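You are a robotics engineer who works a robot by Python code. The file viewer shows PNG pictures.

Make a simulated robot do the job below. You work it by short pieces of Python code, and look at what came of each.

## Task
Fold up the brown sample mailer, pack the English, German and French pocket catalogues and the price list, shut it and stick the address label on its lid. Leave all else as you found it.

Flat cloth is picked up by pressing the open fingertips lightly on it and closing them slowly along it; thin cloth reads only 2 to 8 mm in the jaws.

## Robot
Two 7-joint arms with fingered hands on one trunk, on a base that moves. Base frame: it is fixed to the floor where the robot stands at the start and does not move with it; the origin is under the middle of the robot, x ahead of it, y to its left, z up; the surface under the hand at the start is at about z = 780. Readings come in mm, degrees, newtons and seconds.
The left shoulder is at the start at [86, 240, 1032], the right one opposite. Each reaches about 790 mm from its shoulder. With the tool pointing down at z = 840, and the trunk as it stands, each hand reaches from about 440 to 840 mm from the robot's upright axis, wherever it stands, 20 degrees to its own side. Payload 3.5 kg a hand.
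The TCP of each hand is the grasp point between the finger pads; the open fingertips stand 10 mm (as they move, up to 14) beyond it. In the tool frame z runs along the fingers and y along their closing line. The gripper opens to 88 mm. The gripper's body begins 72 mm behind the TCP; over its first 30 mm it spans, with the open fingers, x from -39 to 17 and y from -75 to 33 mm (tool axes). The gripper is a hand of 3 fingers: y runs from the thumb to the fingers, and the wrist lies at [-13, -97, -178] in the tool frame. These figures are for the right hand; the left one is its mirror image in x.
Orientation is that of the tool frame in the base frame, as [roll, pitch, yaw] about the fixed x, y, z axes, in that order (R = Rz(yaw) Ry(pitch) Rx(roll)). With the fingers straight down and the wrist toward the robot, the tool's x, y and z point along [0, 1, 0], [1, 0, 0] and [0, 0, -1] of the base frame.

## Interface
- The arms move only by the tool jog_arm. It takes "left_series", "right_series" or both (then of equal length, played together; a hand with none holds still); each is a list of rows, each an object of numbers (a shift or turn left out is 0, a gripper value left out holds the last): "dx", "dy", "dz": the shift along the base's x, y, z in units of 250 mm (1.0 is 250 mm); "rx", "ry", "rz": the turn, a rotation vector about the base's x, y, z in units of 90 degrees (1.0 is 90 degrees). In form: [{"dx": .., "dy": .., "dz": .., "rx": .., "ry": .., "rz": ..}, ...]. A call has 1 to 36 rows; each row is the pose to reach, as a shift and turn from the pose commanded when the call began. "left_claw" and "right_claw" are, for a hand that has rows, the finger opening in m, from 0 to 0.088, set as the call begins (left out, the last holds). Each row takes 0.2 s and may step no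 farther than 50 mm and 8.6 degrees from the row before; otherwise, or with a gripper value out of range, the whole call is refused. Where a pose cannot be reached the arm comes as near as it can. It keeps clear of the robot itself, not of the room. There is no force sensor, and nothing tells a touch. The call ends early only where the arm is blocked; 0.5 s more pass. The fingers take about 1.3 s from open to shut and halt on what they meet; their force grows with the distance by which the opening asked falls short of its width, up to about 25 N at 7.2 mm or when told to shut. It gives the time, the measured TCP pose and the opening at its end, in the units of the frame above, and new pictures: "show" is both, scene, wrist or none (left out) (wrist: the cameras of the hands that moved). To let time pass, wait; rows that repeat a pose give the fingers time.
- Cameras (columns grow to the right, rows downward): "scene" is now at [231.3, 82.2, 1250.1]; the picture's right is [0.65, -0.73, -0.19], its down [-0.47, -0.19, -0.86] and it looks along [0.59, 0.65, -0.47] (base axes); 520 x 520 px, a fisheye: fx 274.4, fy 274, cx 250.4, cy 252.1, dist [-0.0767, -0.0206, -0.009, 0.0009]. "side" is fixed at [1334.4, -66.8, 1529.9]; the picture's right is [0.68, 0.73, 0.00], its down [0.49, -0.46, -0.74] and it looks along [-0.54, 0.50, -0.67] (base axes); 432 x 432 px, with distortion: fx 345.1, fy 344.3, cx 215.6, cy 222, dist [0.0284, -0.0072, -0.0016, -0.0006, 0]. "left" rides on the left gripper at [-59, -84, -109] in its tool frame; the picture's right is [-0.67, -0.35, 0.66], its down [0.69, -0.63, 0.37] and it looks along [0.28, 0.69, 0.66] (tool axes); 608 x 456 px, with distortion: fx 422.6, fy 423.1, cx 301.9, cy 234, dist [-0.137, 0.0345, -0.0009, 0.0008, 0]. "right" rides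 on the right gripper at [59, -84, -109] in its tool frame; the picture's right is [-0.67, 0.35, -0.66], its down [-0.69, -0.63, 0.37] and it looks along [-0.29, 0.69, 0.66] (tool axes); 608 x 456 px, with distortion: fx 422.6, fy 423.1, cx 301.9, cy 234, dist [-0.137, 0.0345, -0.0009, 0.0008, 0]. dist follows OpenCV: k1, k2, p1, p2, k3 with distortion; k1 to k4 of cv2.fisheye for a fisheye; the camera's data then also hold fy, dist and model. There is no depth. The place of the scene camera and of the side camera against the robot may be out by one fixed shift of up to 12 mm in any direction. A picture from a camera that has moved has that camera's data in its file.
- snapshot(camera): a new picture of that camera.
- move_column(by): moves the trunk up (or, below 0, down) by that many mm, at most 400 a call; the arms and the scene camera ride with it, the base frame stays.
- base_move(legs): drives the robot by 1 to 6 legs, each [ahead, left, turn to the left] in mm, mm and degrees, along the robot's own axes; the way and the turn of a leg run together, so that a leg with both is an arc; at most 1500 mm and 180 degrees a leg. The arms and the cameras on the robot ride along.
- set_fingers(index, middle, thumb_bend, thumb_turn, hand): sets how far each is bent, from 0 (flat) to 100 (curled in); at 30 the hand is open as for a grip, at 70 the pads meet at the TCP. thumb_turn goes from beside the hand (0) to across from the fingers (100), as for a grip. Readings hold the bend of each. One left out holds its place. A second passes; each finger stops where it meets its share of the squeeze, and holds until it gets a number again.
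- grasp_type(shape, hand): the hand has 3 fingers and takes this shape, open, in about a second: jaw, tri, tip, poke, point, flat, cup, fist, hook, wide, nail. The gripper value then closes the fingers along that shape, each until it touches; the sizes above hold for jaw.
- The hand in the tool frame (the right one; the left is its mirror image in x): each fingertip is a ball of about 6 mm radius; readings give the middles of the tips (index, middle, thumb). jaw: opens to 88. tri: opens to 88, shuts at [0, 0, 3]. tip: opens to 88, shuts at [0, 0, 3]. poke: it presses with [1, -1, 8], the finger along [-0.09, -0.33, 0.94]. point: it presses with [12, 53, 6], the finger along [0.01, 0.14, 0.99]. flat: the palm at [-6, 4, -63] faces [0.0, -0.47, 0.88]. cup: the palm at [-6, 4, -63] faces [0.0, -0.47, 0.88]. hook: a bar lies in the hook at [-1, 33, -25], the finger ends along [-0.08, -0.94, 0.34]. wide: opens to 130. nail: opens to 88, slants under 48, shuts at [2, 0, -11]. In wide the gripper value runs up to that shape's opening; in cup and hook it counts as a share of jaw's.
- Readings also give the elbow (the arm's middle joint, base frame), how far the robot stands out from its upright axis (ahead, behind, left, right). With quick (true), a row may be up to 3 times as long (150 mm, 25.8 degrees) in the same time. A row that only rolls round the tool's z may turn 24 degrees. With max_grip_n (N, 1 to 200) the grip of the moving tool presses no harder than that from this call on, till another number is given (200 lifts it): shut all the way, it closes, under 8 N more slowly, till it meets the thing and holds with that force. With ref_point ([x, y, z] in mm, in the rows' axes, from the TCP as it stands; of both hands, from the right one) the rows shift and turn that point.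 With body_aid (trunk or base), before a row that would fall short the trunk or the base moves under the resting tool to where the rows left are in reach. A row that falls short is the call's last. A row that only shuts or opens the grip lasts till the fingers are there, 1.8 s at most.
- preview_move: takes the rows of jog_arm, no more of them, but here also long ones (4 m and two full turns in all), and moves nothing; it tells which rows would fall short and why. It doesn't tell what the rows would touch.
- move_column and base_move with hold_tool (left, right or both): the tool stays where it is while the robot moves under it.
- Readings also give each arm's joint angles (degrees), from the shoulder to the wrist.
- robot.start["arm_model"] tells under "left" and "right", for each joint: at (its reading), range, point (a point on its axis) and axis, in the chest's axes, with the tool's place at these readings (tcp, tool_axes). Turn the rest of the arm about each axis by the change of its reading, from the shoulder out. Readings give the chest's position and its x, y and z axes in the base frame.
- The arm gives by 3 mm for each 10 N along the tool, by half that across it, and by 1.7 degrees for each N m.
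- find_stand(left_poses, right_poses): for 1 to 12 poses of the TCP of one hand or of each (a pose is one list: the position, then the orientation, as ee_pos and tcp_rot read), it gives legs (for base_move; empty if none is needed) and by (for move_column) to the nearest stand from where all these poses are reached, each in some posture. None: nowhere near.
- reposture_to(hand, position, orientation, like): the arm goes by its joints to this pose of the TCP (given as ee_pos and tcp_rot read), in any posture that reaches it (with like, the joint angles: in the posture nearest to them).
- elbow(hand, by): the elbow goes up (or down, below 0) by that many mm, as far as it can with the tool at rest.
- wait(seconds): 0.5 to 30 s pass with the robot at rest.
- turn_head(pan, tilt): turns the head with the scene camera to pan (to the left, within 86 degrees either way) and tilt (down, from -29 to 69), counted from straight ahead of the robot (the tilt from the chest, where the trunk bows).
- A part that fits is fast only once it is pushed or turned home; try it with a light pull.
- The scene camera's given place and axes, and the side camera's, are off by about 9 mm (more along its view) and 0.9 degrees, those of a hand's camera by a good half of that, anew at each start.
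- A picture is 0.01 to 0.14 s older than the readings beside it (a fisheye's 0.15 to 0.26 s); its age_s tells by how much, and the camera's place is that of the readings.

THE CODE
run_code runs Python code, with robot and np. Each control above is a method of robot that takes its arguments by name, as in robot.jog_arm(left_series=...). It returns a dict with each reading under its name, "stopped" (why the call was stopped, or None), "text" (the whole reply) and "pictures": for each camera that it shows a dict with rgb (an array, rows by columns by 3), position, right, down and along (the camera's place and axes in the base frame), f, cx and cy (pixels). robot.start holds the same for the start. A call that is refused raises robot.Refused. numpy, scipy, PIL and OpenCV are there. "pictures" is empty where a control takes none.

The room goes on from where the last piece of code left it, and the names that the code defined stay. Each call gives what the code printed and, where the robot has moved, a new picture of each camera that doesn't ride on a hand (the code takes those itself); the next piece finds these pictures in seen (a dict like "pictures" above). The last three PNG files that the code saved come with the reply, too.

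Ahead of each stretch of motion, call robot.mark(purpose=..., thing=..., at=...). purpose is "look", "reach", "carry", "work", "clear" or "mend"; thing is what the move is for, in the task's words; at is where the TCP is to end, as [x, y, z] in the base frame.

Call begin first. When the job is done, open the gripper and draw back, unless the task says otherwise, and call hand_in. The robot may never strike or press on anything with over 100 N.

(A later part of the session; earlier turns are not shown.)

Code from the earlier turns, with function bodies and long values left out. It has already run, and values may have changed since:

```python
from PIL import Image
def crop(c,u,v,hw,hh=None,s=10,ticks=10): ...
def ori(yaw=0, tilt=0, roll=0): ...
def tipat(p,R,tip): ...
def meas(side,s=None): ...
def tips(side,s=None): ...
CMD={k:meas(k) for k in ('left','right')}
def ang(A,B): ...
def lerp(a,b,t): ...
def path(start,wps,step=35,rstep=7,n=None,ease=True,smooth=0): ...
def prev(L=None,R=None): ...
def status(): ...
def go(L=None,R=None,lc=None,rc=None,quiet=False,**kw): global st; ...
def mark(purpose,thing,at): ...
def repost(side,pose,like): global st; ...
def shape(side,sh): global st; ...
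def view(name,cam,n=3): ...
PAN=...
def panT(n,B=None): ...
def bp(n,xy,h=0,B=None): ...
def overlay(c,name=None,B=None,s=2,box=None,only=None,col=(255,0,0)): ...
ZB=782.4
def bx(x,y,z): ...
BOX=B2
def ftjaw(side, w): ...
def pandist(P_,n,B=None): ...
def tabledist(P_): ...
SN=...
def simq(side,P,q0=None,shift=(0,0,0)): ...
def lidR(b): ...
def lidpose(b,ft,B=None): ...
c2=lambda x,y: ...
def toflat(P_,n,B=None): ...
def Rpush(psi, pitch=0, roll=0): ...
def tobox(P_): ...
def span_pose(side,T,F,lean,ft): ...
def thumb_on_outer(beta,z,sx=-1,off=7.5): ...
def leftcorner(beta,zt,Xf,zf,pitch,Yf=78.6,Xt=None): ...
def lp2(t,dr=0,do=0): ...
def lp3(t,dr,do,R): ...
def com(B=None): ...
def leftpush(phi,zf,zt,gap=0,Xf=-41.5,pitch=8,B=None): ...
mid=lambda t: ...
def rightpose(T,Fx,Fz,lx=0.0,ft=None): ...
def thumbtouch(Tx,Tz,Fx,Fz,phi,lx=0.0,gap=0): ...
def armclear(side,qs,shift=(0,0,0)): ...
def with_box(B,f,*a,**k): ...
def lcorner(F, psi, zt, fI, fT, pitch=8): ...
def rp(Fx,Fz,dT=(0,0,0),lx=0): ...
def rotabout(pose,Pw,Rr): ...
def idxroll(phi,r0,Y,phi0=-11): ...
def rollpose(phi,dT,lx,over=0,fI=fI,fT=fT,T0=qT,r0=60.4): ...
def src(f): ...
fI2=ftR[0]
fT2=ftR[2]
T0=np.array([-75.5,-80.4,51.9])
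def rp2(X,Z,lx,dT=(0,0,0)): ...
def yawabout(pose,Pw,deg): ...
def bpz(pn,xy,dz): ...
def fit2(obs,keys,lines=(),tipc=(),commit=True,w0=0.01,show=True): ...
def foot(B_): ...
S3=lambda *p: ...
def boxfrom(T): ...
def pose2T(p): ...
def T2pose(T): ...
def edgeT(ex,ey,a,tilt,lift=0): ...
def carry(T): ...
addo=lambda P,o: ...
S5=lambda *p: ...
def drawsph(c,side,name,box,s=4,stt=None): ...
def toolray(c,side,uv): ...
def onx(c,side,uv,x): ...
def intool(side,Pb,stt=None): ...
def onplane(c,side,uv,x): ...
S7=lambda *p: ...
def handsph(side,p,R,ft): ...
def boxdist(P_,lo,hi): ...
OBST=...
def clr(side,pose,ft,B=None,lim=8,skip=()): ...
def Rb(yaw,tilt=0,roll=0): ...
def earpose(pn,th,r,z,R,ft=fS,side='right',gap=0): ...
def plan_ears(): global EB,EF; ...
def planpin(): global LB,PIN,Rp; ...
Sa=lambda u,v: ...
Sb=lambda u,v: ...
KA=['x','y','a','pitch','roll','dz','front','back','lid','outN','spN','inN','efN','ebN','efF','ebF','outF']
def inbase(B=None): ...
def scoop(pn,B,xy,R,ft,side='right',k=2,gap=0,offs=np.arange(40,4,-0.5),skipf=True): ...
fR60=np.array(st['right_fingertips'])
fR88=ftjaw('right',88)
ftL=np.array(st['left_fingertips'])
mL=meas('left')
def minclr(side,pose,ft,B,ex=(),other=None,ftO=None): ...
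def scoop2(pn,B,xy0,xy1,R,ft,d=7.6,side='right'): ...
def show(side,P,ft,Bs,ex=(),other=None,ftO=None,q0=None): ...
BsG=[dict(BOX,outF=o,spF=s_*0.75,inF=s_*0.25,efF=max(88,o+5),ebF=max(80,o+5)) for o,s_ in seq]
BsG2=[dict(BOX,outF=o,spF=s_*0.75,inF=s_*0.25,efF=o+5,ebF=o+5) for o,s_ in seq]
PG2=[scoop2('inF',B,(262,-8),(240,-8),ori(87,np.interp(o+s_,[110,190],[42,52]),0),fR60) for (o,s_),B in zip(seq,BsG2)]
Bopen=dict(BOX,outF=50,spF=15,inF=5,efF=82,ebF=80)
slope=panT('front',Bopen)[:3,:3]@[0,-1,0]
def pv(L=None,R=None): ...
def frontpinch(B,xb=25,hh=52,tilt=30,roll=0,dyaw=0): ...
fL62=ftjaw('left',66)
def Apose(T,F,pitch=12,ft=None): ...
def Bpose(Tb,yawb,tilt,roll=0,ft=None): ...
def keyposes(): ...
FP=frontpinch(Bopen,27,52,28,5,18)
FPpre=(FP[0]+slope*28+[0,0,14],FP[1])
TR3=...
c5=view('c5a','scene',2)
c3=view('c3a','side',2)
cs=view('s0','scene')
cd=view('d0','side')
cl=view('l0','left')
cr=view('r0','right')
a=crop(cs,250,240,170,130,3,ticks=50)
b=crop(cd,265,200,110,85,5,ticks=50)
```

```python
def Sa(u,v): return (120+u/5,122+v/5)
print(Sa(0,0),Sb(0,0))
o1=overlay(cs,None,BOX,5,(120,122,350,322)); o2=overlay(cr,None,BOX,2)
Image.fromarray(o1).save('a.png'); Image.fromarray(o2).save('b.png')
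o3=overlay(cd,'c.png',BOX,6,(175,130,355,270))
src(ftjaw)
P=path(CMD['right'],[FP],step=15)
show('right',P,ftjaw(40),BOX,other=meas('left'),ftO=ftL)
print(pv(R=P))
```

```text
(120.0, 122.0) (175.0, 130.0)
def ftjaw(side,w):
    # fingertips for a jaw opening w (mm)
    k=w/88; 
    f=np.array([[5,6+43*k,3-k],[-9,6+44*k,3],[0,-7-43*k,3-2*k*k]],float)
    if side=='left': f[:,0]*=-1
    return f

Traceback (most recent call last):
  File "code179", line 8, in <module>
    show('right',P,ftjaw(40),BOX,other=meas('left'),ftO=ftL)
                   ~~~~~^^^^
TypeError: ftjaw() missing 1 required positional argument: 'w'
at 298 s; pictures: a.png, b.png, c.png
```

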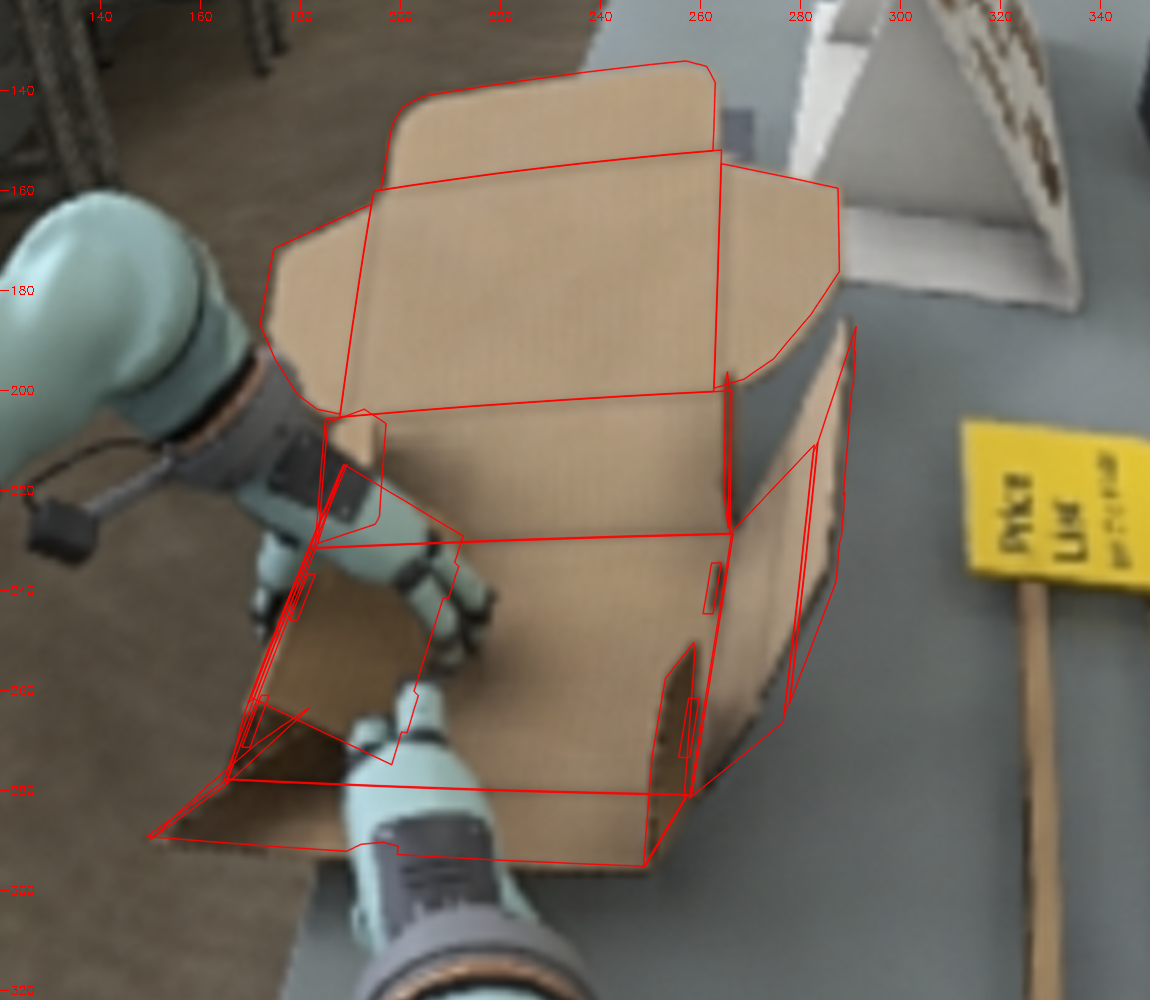

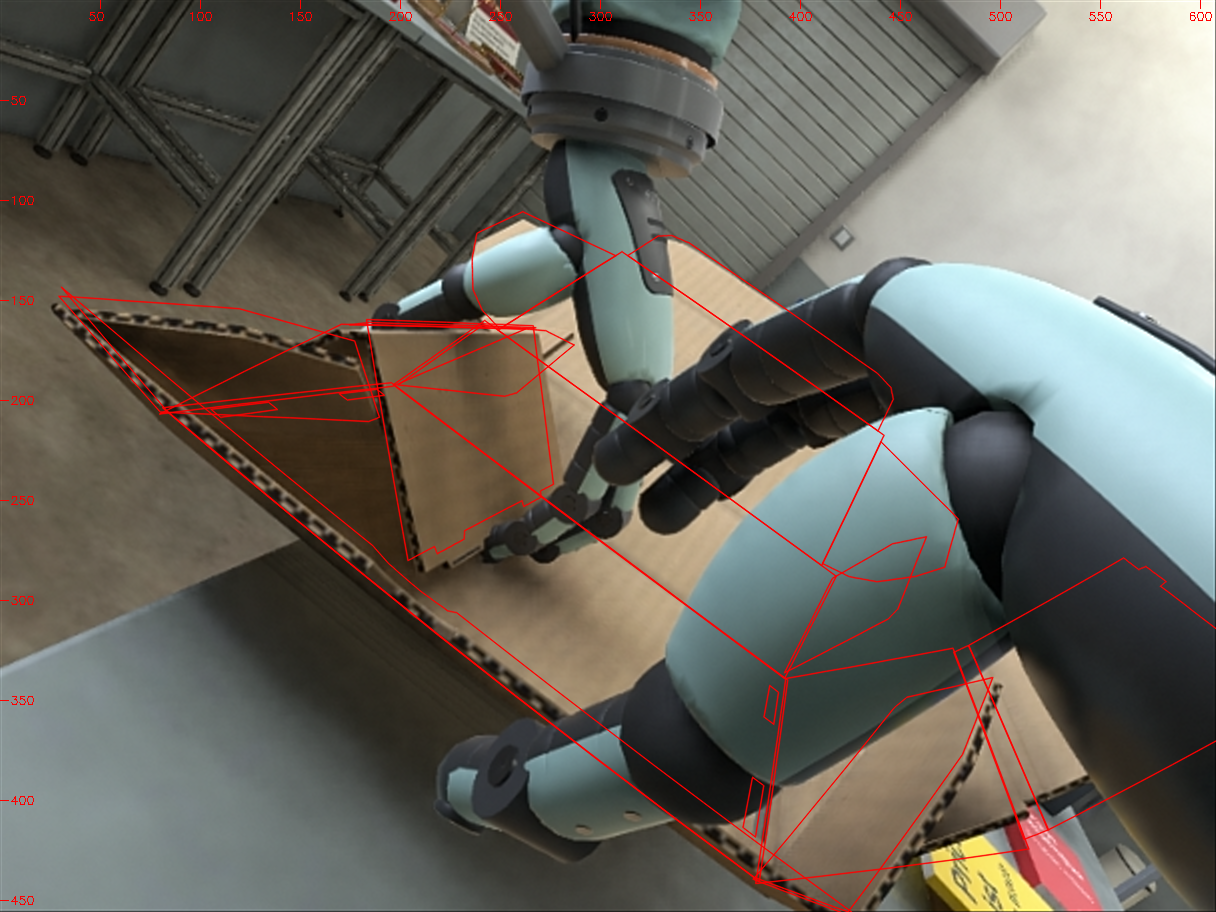

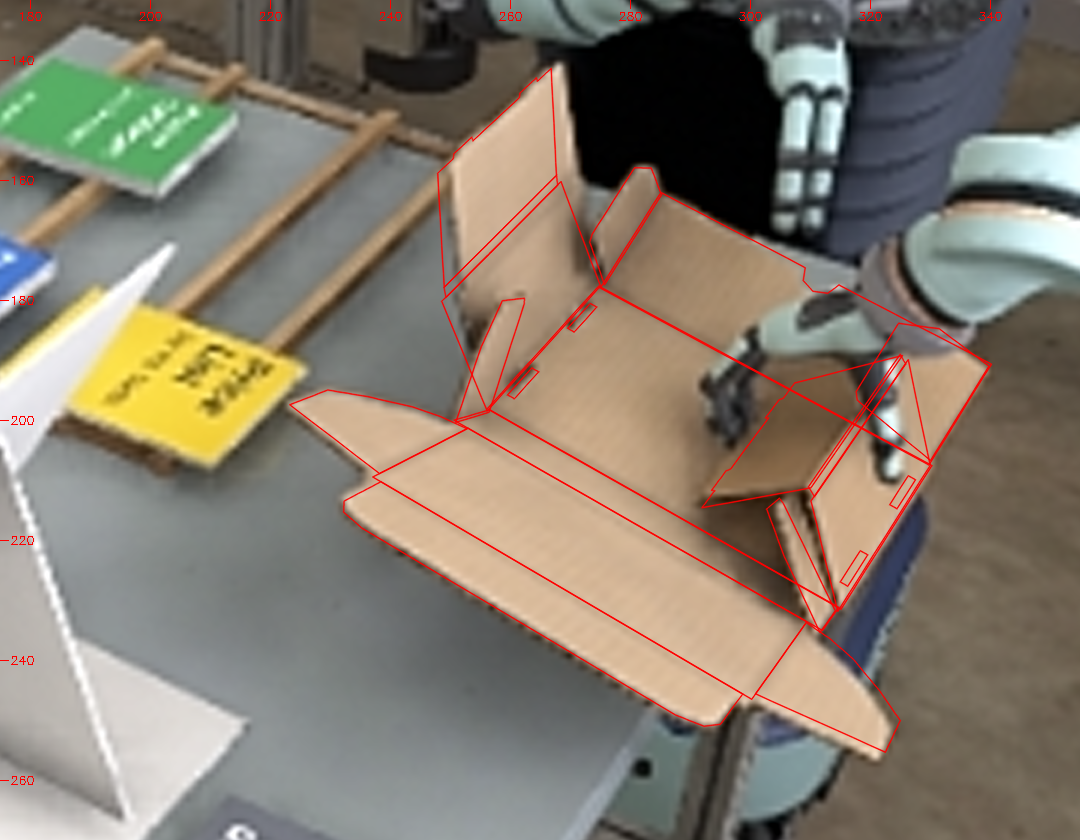

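```python
BOX['outF']=57; BOX['front']=34.5
FP=frontpinch(BOX,27,52,28,5,18)
P=path(CMD['right'],[FP],step=12)
print(CMD['right'][0],FP[0])
show('right',P,ftjaw('right',44),BOX,other=meas('left'),ftO=ftL)
print(clr('right',FP,ftjaw('right',44)),clr('right',FP,ftjaw('right',3)))
print(pv(R=P))
print(ang(FP[1],ori(BOX['a']+90+18,28,5)))
T=panT('front',BOX); print(T[:3,2], FP[1][:,1])
```

```text
[-189.2   73.2  860.7] [-167.5   68.6  829.5]
0 [-186.   73.  857.] (22.4, 'front:t_tip') [ 28.  -5. -55. 112.  -7. -92.  74.] err 0
1 [-181.   71.  849.] (16.8, 'front:t_tip') [ 28.  -4. -55. 110.  -7. -90.  75.] err 0
2 [-176.   70.  841.] (14.5, 'front:t_tip') [ 29.  -3. -55. 109.  -7. -88.  75.] err 0
3 [-170.   69.  833.] (14.2, 'front:t3') [ 29.  -2. -54. 108.  -7. -87.  76.] err 0
4 [-167.   69.  829.] (13.2, 'front:t3') [ 29.  -2. -54. 107.  -7. -86.  76.] err 0
[] ['front:t3:-2']
every row is in reach
0.0
[0.6 0.1 0.8] [0.9 0.2 0.5]
at 298 s; pictures: scene, side
```

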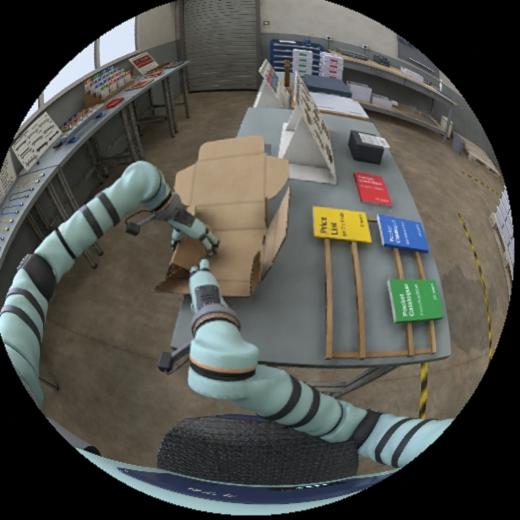

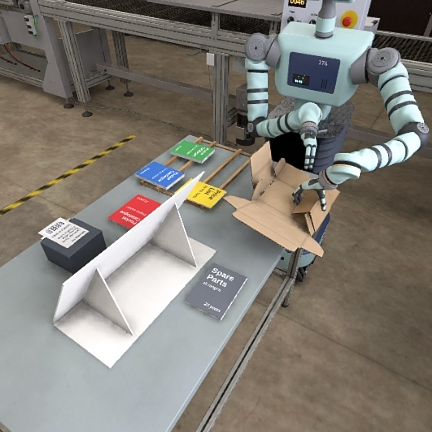

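```python
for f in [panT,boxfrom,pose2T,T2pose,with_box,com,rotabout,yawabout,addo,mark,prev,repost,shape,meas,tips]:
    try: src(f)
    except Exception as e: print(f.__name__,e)
print(list(PAN),SN,OBST.keys())
Tb=panT('base',BOX)
GL=np.linalg.inv(Tb)@pose2T(meas('left')); GR=np.linalg.inv(Tb)@pose2T(FP)
print(GL.round(2),GR.round(2))
c_,r_=handsph('left',*meas('left'),ftL)
for n,c1,r1 in zip(SN,c_,r_): print(n,(np.linalg.inv(Tb)@np.r_[c1,1])[:3].round(),r1)
```

```text
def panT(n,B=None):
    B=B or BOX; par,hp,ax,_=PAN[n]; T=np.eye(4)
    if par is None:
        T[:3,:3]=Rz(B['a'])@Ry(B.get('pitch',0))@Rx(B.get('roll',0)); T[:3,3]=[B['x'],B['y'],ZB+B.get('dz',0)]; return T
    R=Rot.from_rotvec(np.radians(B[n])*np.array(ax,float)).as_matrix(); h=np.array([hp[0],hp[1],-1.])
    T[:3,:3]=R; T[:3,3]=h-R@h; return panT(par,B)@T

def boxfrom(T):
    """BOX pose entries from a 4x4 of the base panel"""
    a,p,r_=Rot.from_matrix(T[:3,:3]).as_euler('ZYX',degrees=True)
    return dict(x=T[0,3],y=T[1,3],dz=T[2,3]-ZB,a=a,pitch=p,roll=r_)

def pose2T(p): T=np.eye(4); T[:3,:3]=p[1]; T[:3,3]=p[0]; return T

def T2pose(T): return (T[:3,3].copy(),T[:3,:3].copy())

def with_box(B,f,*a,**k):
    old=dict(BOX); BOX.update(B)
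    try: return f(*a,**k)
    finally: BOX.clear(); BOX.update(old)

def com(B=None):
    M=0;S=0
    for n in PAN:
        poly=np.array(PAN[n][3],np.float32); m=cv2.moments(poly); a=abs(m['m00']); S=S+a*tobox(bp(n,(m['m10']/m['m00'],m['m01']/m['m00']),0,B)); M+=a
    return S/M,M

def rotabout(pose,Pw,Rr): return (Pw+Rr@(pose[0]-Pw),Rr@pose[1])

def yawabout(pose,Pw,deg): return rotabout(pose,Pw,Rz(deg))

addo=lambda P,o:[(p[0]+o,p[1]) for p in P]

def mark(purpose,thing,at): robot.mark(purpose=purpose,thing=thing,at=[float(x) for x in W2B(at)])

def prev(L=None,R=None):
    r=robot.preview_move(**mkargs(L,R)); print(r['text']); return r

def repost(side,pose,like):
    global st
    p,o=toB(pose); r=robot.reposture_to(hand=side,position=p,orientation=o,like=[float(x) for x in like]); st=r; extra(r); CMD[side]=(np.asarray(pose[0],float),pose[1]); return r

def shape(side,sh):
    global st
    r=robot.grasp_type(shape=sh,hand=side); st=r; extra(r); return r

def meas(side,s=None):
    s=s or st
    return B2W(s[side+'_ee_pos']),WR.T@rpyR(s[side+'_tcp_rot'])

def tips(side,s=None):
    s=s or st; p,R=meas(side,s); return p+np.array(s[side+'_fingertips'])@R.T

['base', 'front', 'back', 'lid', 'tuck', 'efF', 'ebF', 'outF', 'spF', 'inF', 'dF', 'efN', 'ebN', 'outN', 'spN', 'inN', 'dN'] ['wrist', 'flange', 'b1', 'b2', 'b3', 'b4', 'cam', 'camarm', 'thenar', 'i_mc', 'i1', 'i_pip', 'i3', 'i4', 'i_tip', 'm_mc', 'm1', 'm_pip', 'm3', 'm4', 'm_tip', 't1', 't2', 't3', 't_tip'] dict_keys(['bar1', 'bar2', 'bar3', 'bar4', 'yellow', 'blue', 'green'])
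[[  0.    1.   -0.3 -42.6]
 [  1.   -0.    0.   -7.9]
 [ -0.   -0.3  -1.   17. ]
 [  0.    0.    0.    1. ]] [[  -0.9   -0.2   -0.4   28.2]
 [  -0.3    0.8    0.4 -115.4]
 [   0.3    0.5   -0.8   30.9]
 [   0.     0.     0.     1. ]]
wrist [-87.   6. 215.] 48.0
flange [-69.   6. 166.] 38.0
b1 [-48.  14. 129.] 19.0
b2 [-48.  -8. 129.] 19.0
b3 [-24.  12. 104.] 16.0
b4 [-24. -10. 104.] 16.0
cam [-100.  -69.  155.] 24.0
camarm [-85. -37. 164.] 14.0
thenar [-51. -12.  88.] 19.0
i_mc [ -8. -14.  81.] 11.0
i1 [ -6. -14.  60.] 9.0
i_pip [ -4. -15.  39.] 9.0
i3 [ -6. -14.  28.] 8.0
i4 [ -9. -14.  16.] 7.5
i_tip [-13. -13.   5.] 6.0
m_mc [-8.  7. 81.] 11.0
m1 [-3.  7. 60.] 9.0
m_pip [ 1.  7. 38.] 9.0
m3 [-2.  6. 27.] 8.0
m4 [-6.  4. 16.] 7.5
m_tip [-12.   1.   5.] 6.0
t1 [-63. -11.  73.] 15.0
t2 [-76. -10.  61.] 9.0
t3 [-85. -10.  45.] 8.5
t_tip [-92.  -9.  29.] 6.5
at 298 s; pictures: none, as the robot has not moved
```

```python
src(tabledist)
def seat(B):
    """dz so that the floor just rests on the table (or its left edge)"""
    B=dict(B,dz=0); g=np.array([(x,y) for x in np.linspace(-109,109,219) for y in (-71,71)])
    P_=bp('base',g,0,B); edge=141+(P_[:,0]+277)*(127-141)/537
    ok=P_[:,1]<=edge; B['dz']=float(ZB-P_[ok,2].min()); return B
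print(seat(BOX)['dz'])
B0=dict(BOX); Bt=dict(BOX,x=-70,y=5,a=-50,pitch=0,roll=0,dz=0)
def dragB(s):
    B=dict(B0)
    for k in ('x','y','a'): B[k]=B0[k]+(Bt[k]-B0[k])*s
    u=min(1,s/0.35); B['pitch']=B0['pitch']*(1-u); B['roll']=0
    B=seat(B); B['dz']+=(B0['dz']-seat(B0)['dz'])*(1-u); return B
ss=np.array([0.03,0.09,0.17,0.27,0.38,0.5,0.62,0.74,0.85,0.94,1.0])
offL=CMD['left'][0]-meas('left')[0]; print(offL)
PL=[];PR=[];Bs=[]
for s_ in ss:
    B=dragB(s_); T=panT('base',B); Bs.append(B)
    p=T2pose(T@GL); k=min(1,s_/0.17); PL.append((p[0]+offL*(1-k)+k*np.array([1,2,-4.5]),p[1]))
    p=T2pose(T@GR); PR.append(yawabout(p,p[0],-12*s_))
old=CMD['right']; 
print(pv(L=PL,R=PR))
show('left',PL,ftL,Bs,ex=[('base',('i_tip','m_tip')),('outN',('t',)),('inN',('i','m')),('table',('i_tip','m_tip'))],other=PR,ftO=ftjaw('right',3))
show('right',PR,ftjaw('right',3),Bs,ex=[('front',('t','i','m'))])
```

```text
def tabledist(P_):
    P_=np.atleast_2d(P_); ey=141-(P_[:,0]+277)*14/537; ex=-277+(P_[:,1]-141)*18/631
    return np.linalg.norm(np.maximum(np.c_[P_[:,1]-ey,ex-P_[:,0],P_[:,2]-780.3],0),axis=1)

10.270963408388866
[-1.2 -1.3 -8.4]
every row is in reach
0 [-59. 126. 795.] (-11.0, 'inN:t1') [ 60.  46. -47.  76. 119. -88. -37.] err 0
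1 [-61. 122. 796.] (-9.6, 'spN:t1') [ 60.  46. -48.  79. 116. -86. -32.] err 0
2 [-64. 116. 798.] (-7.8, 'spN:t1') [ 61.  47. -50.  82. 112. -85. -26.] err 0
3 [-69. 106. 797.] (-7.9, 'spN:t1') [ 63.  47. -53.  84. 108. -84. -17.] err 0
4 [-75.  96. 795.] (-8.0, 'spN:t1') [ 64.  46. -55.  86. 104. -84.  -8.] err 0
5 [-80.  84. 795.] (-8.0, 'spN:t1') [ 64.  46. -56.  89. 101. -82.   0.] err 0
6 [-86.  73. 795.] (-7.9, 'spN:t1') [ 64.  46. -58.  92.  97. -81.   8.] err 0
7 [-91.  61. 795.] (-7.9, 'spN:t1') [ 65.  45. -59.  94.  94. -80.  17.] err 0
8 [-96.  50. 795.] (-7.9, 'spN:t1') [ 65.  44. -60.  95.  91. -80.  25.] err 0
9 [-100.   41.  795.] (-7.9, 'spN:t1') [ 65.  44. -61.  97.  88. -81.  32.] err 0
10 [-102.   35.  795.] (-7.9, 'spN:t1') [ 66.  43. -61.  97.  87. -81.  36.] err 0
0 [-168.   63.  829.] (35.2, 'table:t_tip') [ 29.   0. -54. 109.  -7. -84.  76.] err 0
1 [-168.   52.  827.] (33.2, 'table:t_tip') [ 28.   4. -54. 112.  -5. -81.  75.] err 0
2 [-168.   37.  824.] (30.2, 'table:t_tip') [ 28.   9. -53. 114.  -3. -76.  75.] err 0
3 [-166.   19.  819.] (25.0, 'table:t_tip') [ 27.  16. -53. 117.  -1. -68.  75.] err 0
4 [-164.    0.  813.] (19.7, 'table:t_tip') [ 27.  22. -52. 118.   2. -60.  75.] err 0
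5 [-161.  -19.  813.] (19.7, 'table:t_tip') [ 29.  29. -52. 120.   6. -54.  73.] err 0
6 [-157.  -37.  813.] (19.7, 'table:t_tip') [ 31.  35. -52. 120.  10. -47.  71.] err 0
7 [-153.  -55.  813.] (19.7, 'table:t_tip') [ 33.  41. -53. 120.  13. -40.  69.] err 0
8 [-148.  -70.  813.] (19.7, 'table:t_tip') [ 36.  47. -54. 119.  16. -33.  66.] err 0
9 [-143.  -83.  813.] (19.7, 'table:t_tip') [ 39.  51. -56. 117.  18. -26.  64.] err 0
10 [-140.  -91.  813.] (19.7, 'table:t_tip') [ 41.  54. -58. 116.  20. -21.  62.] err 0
at 298 s; pictures: scene, side
```

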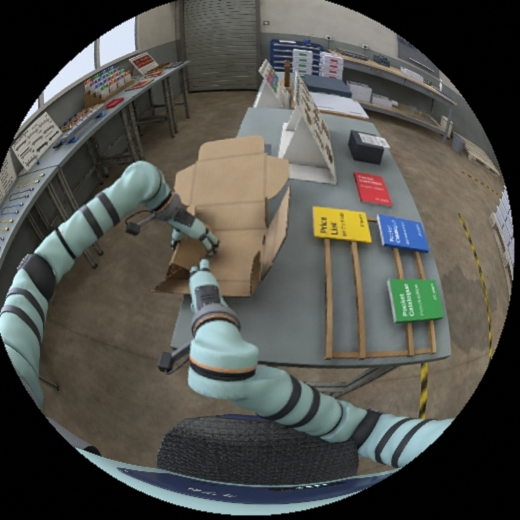

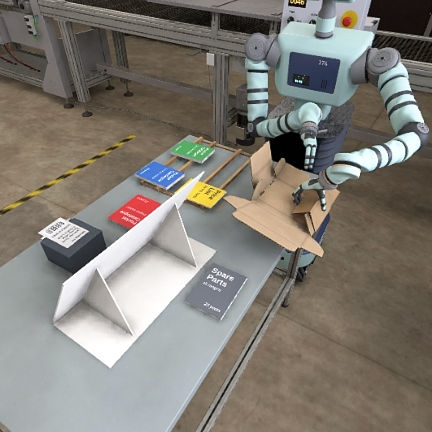

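```python
mark('mend','sample mailer: pinch the front wall',FP[0])
P=path(CMD['right'],[FP],step=14)
go(R=P,rc=34,quiet=True)
go(R=[FP],rc=0)
cr=view('r1','right'); overlay(cr,'a.png',BOX,2);
```

```text
>> right joints allow a turn about the tool's z of: [10.0, -100.0]
  >> right joints allow a turn about the tool's z of: [10.0, -100.0]
left tcp [-56.3 129.5 802.4] off [1.2 1.5 8.4] ang 0.8 w 63.4 q [ 60.  47. -46.  77. 121. -89. -38.] elbow [-294.  345.  999.]
    tips [[-63.5, 98.5, 796.5], [-49.7, 96.9, 796.4], [-54.8, 180.1, 805.1]] tool [[-5.1, 31.8, 3.3], [8.8, 32.5, 3.4], [-1.9, -50.6, 1.4]] [47.0, 46.0, 36.0, 98.0]
right tcp [-166.1   68.5  829.4] off [ 1.4 -0.1 -0.1] ang 0.4 w 1.8 q [ 33.   2. -58. 108.  -4. -90.  83.] elbow [-396. -263.  840.]
    tips [[-162.2, 75.6, 829.1], [-157.8, 61.7, 828.6], [-170.5, 67.0, 825.5]] tool [[5.6, 4.8, 3.5], [-9.0, 5.2, 2.9], [-0.4, -5.9, 1.2]] [70.0, 70.0, 69.0, 100.0]
at 301 s; pictures: scene, side, a.png
```

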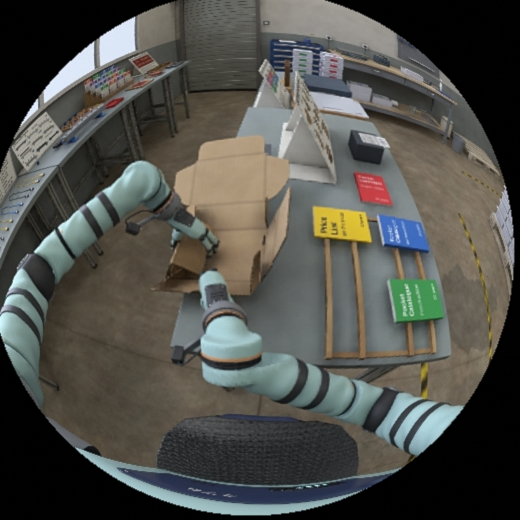

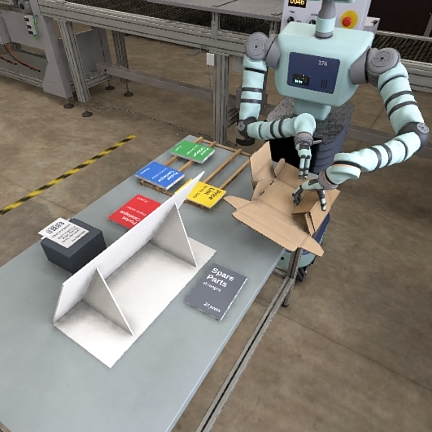

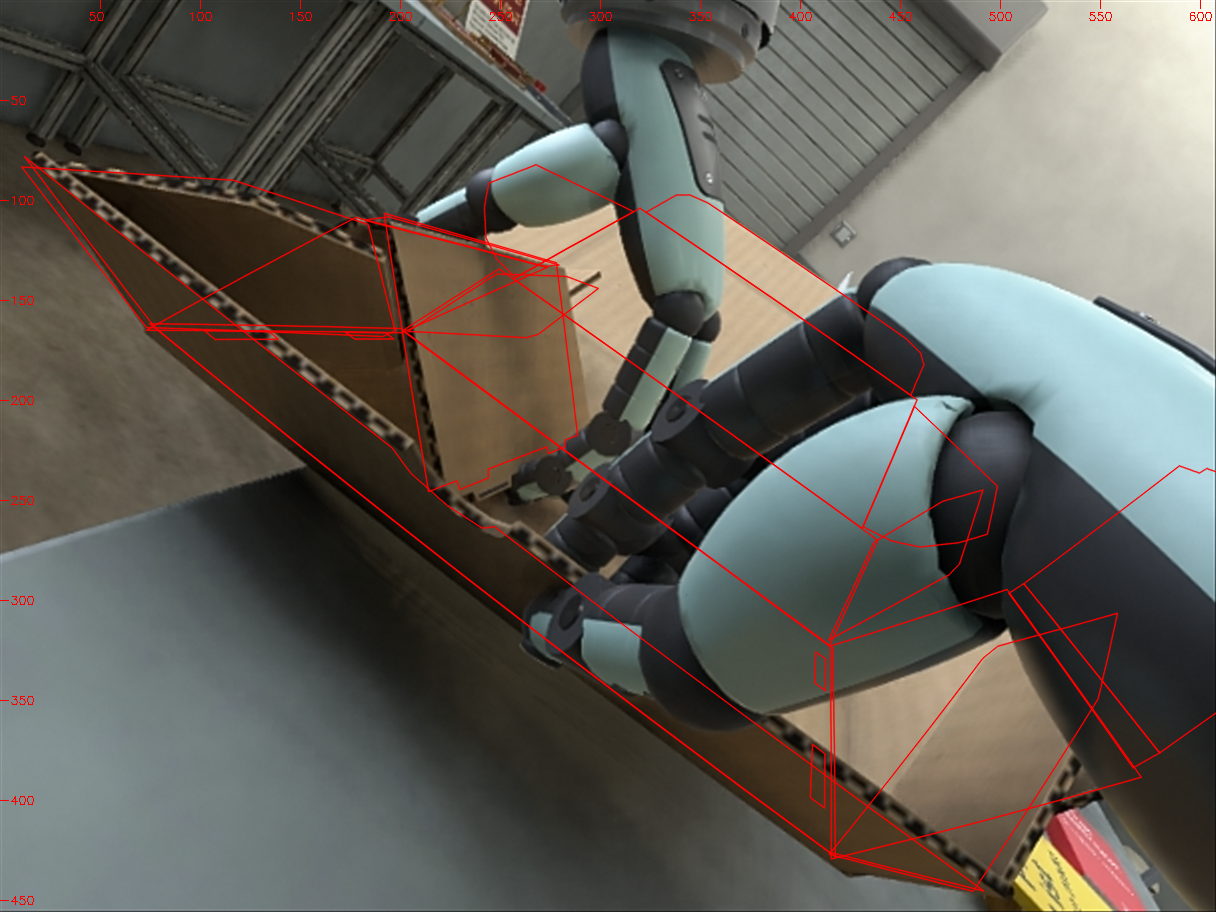

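```python
t=pv(L=PL,R=PR); print(t)
if 'every row is in reach' in t:
    mark('mend','sample mailer: slide it fully onto the table',PR[-1][0])
    go(L=PL,R=PR)
    BOX.update(Bs[-1])
    cs=view('s2','scene'); cd=view('d2','side'); cr=view('r2','right')
    overlay(cs,'a.png',BOX,5,(120,122,350,322)); overlay(cd,'b.png',BOX,6,(175,130,355,270)); overlay(cr,'c.png',BOX,2)
```

```text
every row is in reach
  >> left joints allow a turn about the tool's z of: [120.0, -90.0]
  >> right joints allow a turn about the tool's z of: [110.0, -270.0]
left tcp [-102.5   32.6  801. ] off [-0.  -2.   6.1] ang 0.4 w 63.5 q [ 66.  44. -61.  99.  88. -83.  38.] elbow [-272.  321. 1011.]
    tips [[-87.8, 7.1, 789.4], [-76.5, 14.6, 788.8], [-131.0, 69.4, 812.4]] tool [[-4.7, 31.1, 3.2], [8.8, 32.5, 3.4], [1.0, -47.9, 1.8]] [46.0, 46.0, 36.0, 98.0]
right tcp [-141.   -91.2  816. ] off [-0.7 -0.4  2.7] ang 0.9 w 1.0 q [ 43.  55. -61. 118.  12. -21.  71.] elbow [-353. -501.  966.]
    tips [[-143.2, -83.5, 817.0], [-129.6, -92.5, 813.9], [-144.3, -94.0, 811.8]] tool [[6.7, 3.3, 3.0], [-9.8, 5.6, 3.1], [-0.4, -5.9, 1.2]] [71.0, 70.0, 68.0, 100.0]
at 304 s; pictures: scene, side, a.png, b.png, c.png
```

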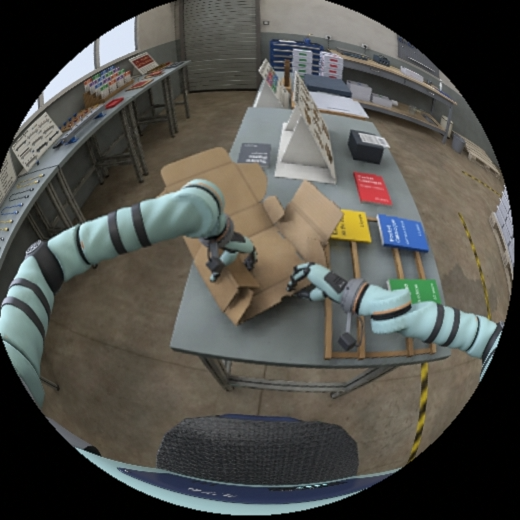

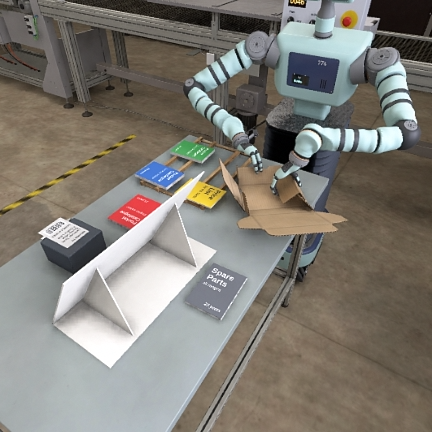

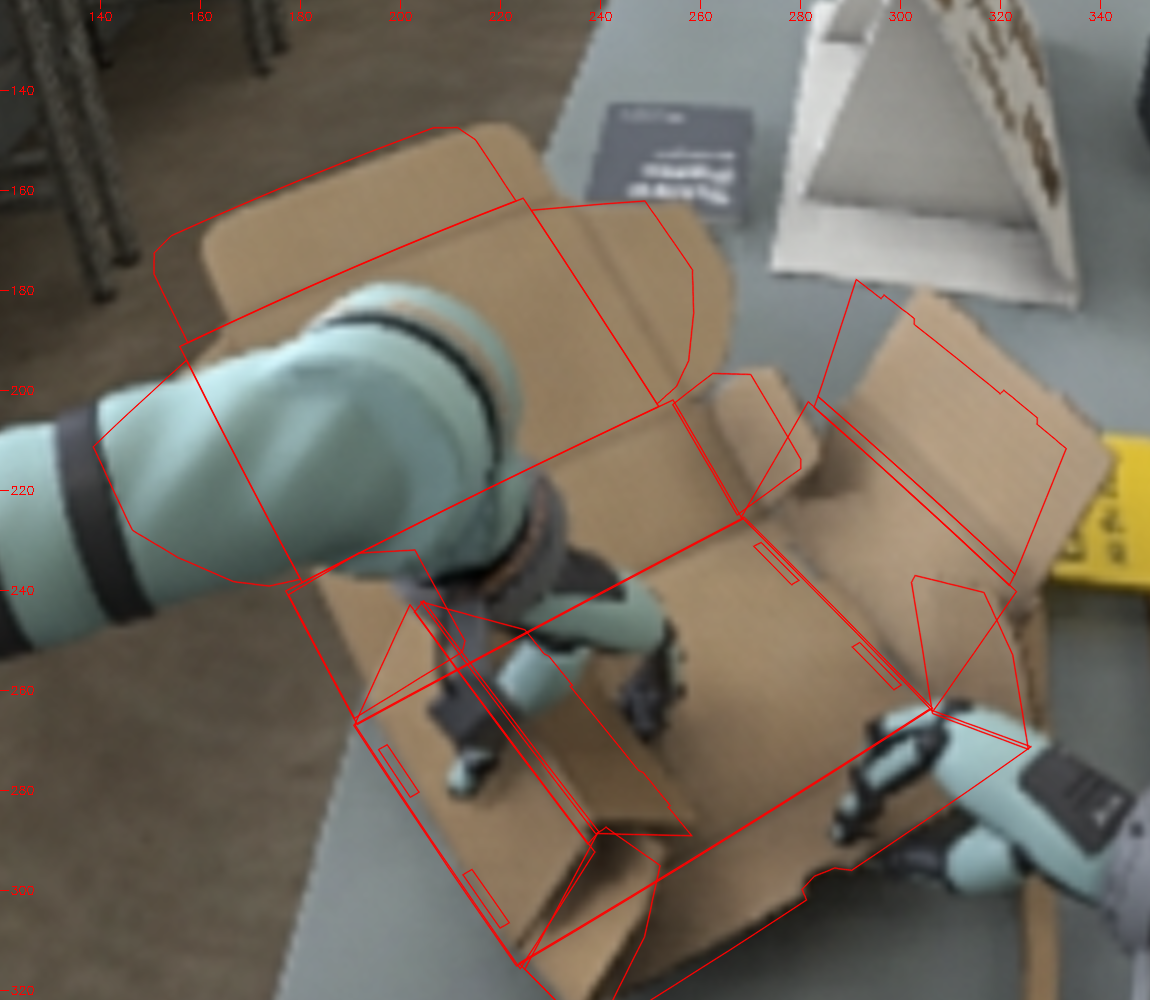

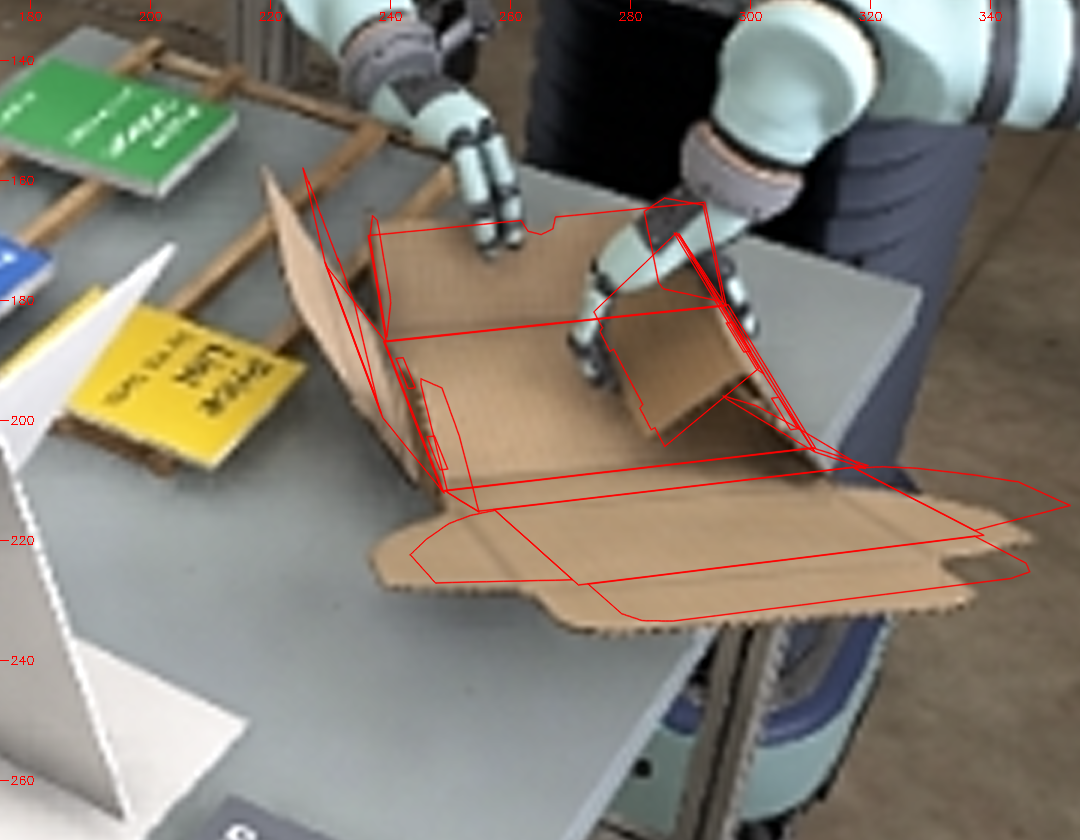

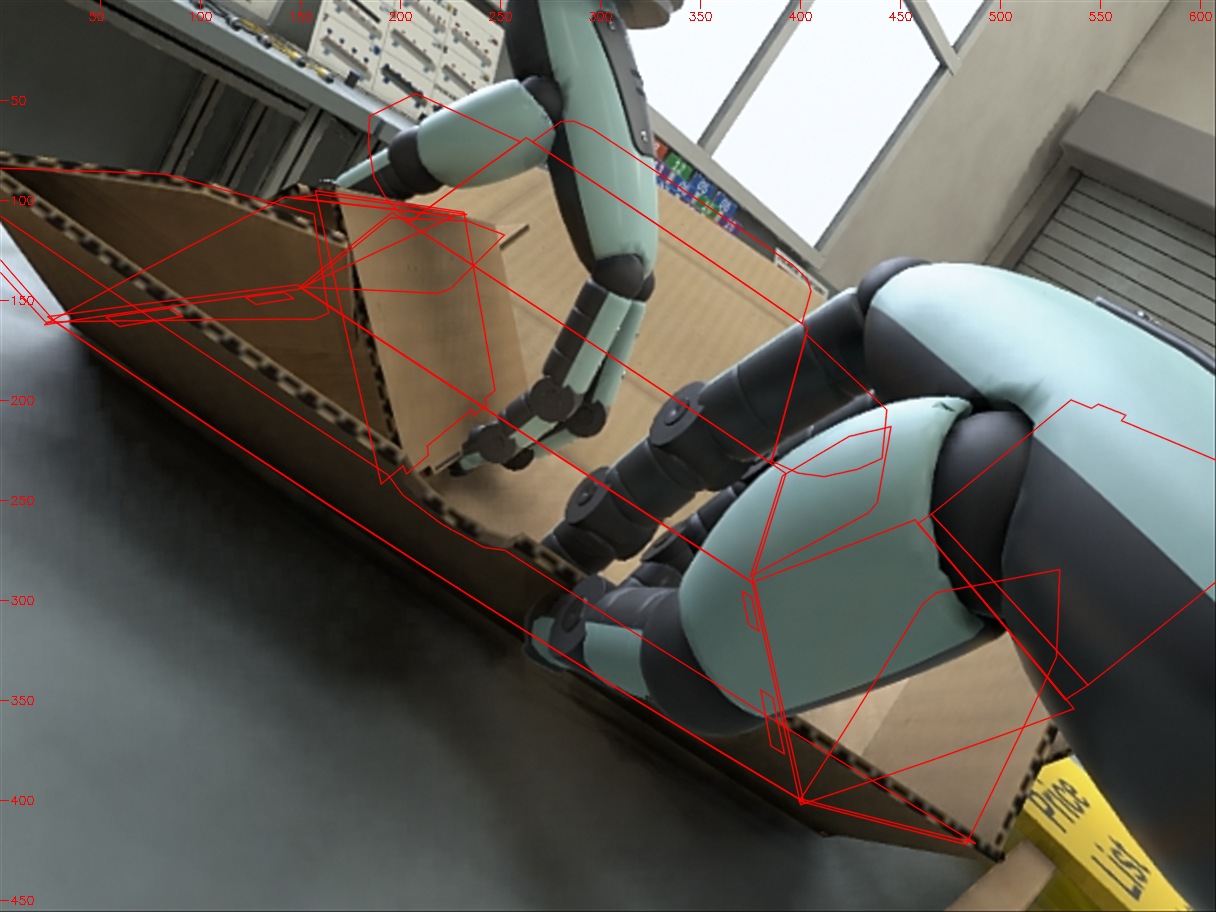

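```python
for n in PAN: print(n,PAN[n][0],PAN[n][1],np.round(PAN[n][3],1).tolist())
Image.fromarray(crop(cs,235,222,115,100,5,ticks=20)).save('a.png')
Image.fromarray(crop(cd,285,200,80,50,7,ticks=20)).save('b.png')
cl=view('l2','left'); overlay(cl,'c.png',BOX,2);
```

```text
base None None [[-109.7, -71.3], [109.7, -71.3], [109.7, 71.3], [-109.7, 71.3]]
front base (0, -71.3) [[-108.2, -71.3], [108.2, -71.3], [108.2, -140.5], [11.0, -140.5], [8.0, -133.0], [0.0, -130.0], [-8.0, -133.0], [-11.0, -140.5], [-108.2, -140.5]]
back base (0, 71.3) [[-108.2, 71.3], [108.2, 71.3], [108.2, 141.3], [-108.2, 141.3]]
lid back (0, 141.3) [[-99.5, 141.3], [99.5, 141.3], [99.5, 280.8], [-99.5, 280.8]]
tuck lid (0, 280.8) [[-95.0, 280.8], [95.0, 280.8], [95.0, 327.0], [90.0, 339.0], [78.0, 344.5], [-78.0, 344.5], [-90.0, 339.0], [-95.0, 327.0]]
efF front (108.2, 0) [[108.2, -74.5], [171.0, -74.5], [174.7, -78.0], [174.7, -124.0], [150.0, -137.0], [108.2, -139.5]]
ebF back (108.2, 0) [[108.2, 74.5], [171.0, 74.5], [174.7, 78.0], [174.7, 124.0], [150.0, 137.0], [108.2, 139.5]]
outF base (109.7, 0) [[109.7, -72.5], [179.7, -72.5], [179.7, 72.5], [109.7, 72.5]]
spF outF (179.7, 0) [[179.7, -68.0], [186.2, -68.0], [186.2, 68.0], [179.7, 68.0]]
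inF spF (186.2, 0) [[186.2, -68.0], [254.2, -66.0], [254.2, -49.0], [256.7, -48.0], [256.7, -28.0], [254.2, -27.0], [254.2, 27.0], [256.7, 28.0], [256.7, 48.0], [254.2, 49.0], [254.2, 66.0], [186.2, 68.0]]
dF lid (99.5, 0) [[99.5, 143.0], [114.0, 147.0], [128.0, 157.0], [146.0, 180.0], [160.0, 203.0], [160.0, 252.0], [99.5, 272.0]]
efN front (-108.2, 0) [[-108.2, -74.5], [-171.0, -74.5], [-174.7, -78.0], [-174.7, -124.0], [-150.0, -137.0], [-108.2, -139.5]]
ebN back (-108.2, 0) [[-108.2, 74.5], [-171.0, 74.5], [-174.7, 78.0], [-174.7, 124.0], [-150.0, 137.0], [-108.2, 139.5]]
outN base (-109.7, 0) [[-109.7, -72.5], [-179.7, -72.5], [-179.7, 72.5], [-109.7, 72.5]]
spN outN (-179.7, 0) [[-179.7, -68.0], [-186.2, -68.0], [-186.2, 68.0], [-179.7, 68.0]]
inN spN (-186.2, 0) [[-186.2, -68.0], [-254.2, -66.0], [-254.2, -49.0], [-256.7, -48.0], [-256.7, -28.0], [-254.2, -27.0], [-254.2, 27.0], [-256.7, 28.0], [-256.7, 48.0], [-254.2, 49.0], [-254.2, 66.0], [-186.2, 68.0]]
dN lid (-99.5, 0) [[-99.5, 143.0], [-114.0, 147.0], [-128.0, 157.0], [-146.0, 180.0], [-160.0, 203.0], [-160.0, 252.0], [-99.5, 272.0]]
at 304 s; pictures: a.png, b.png, c.png
```

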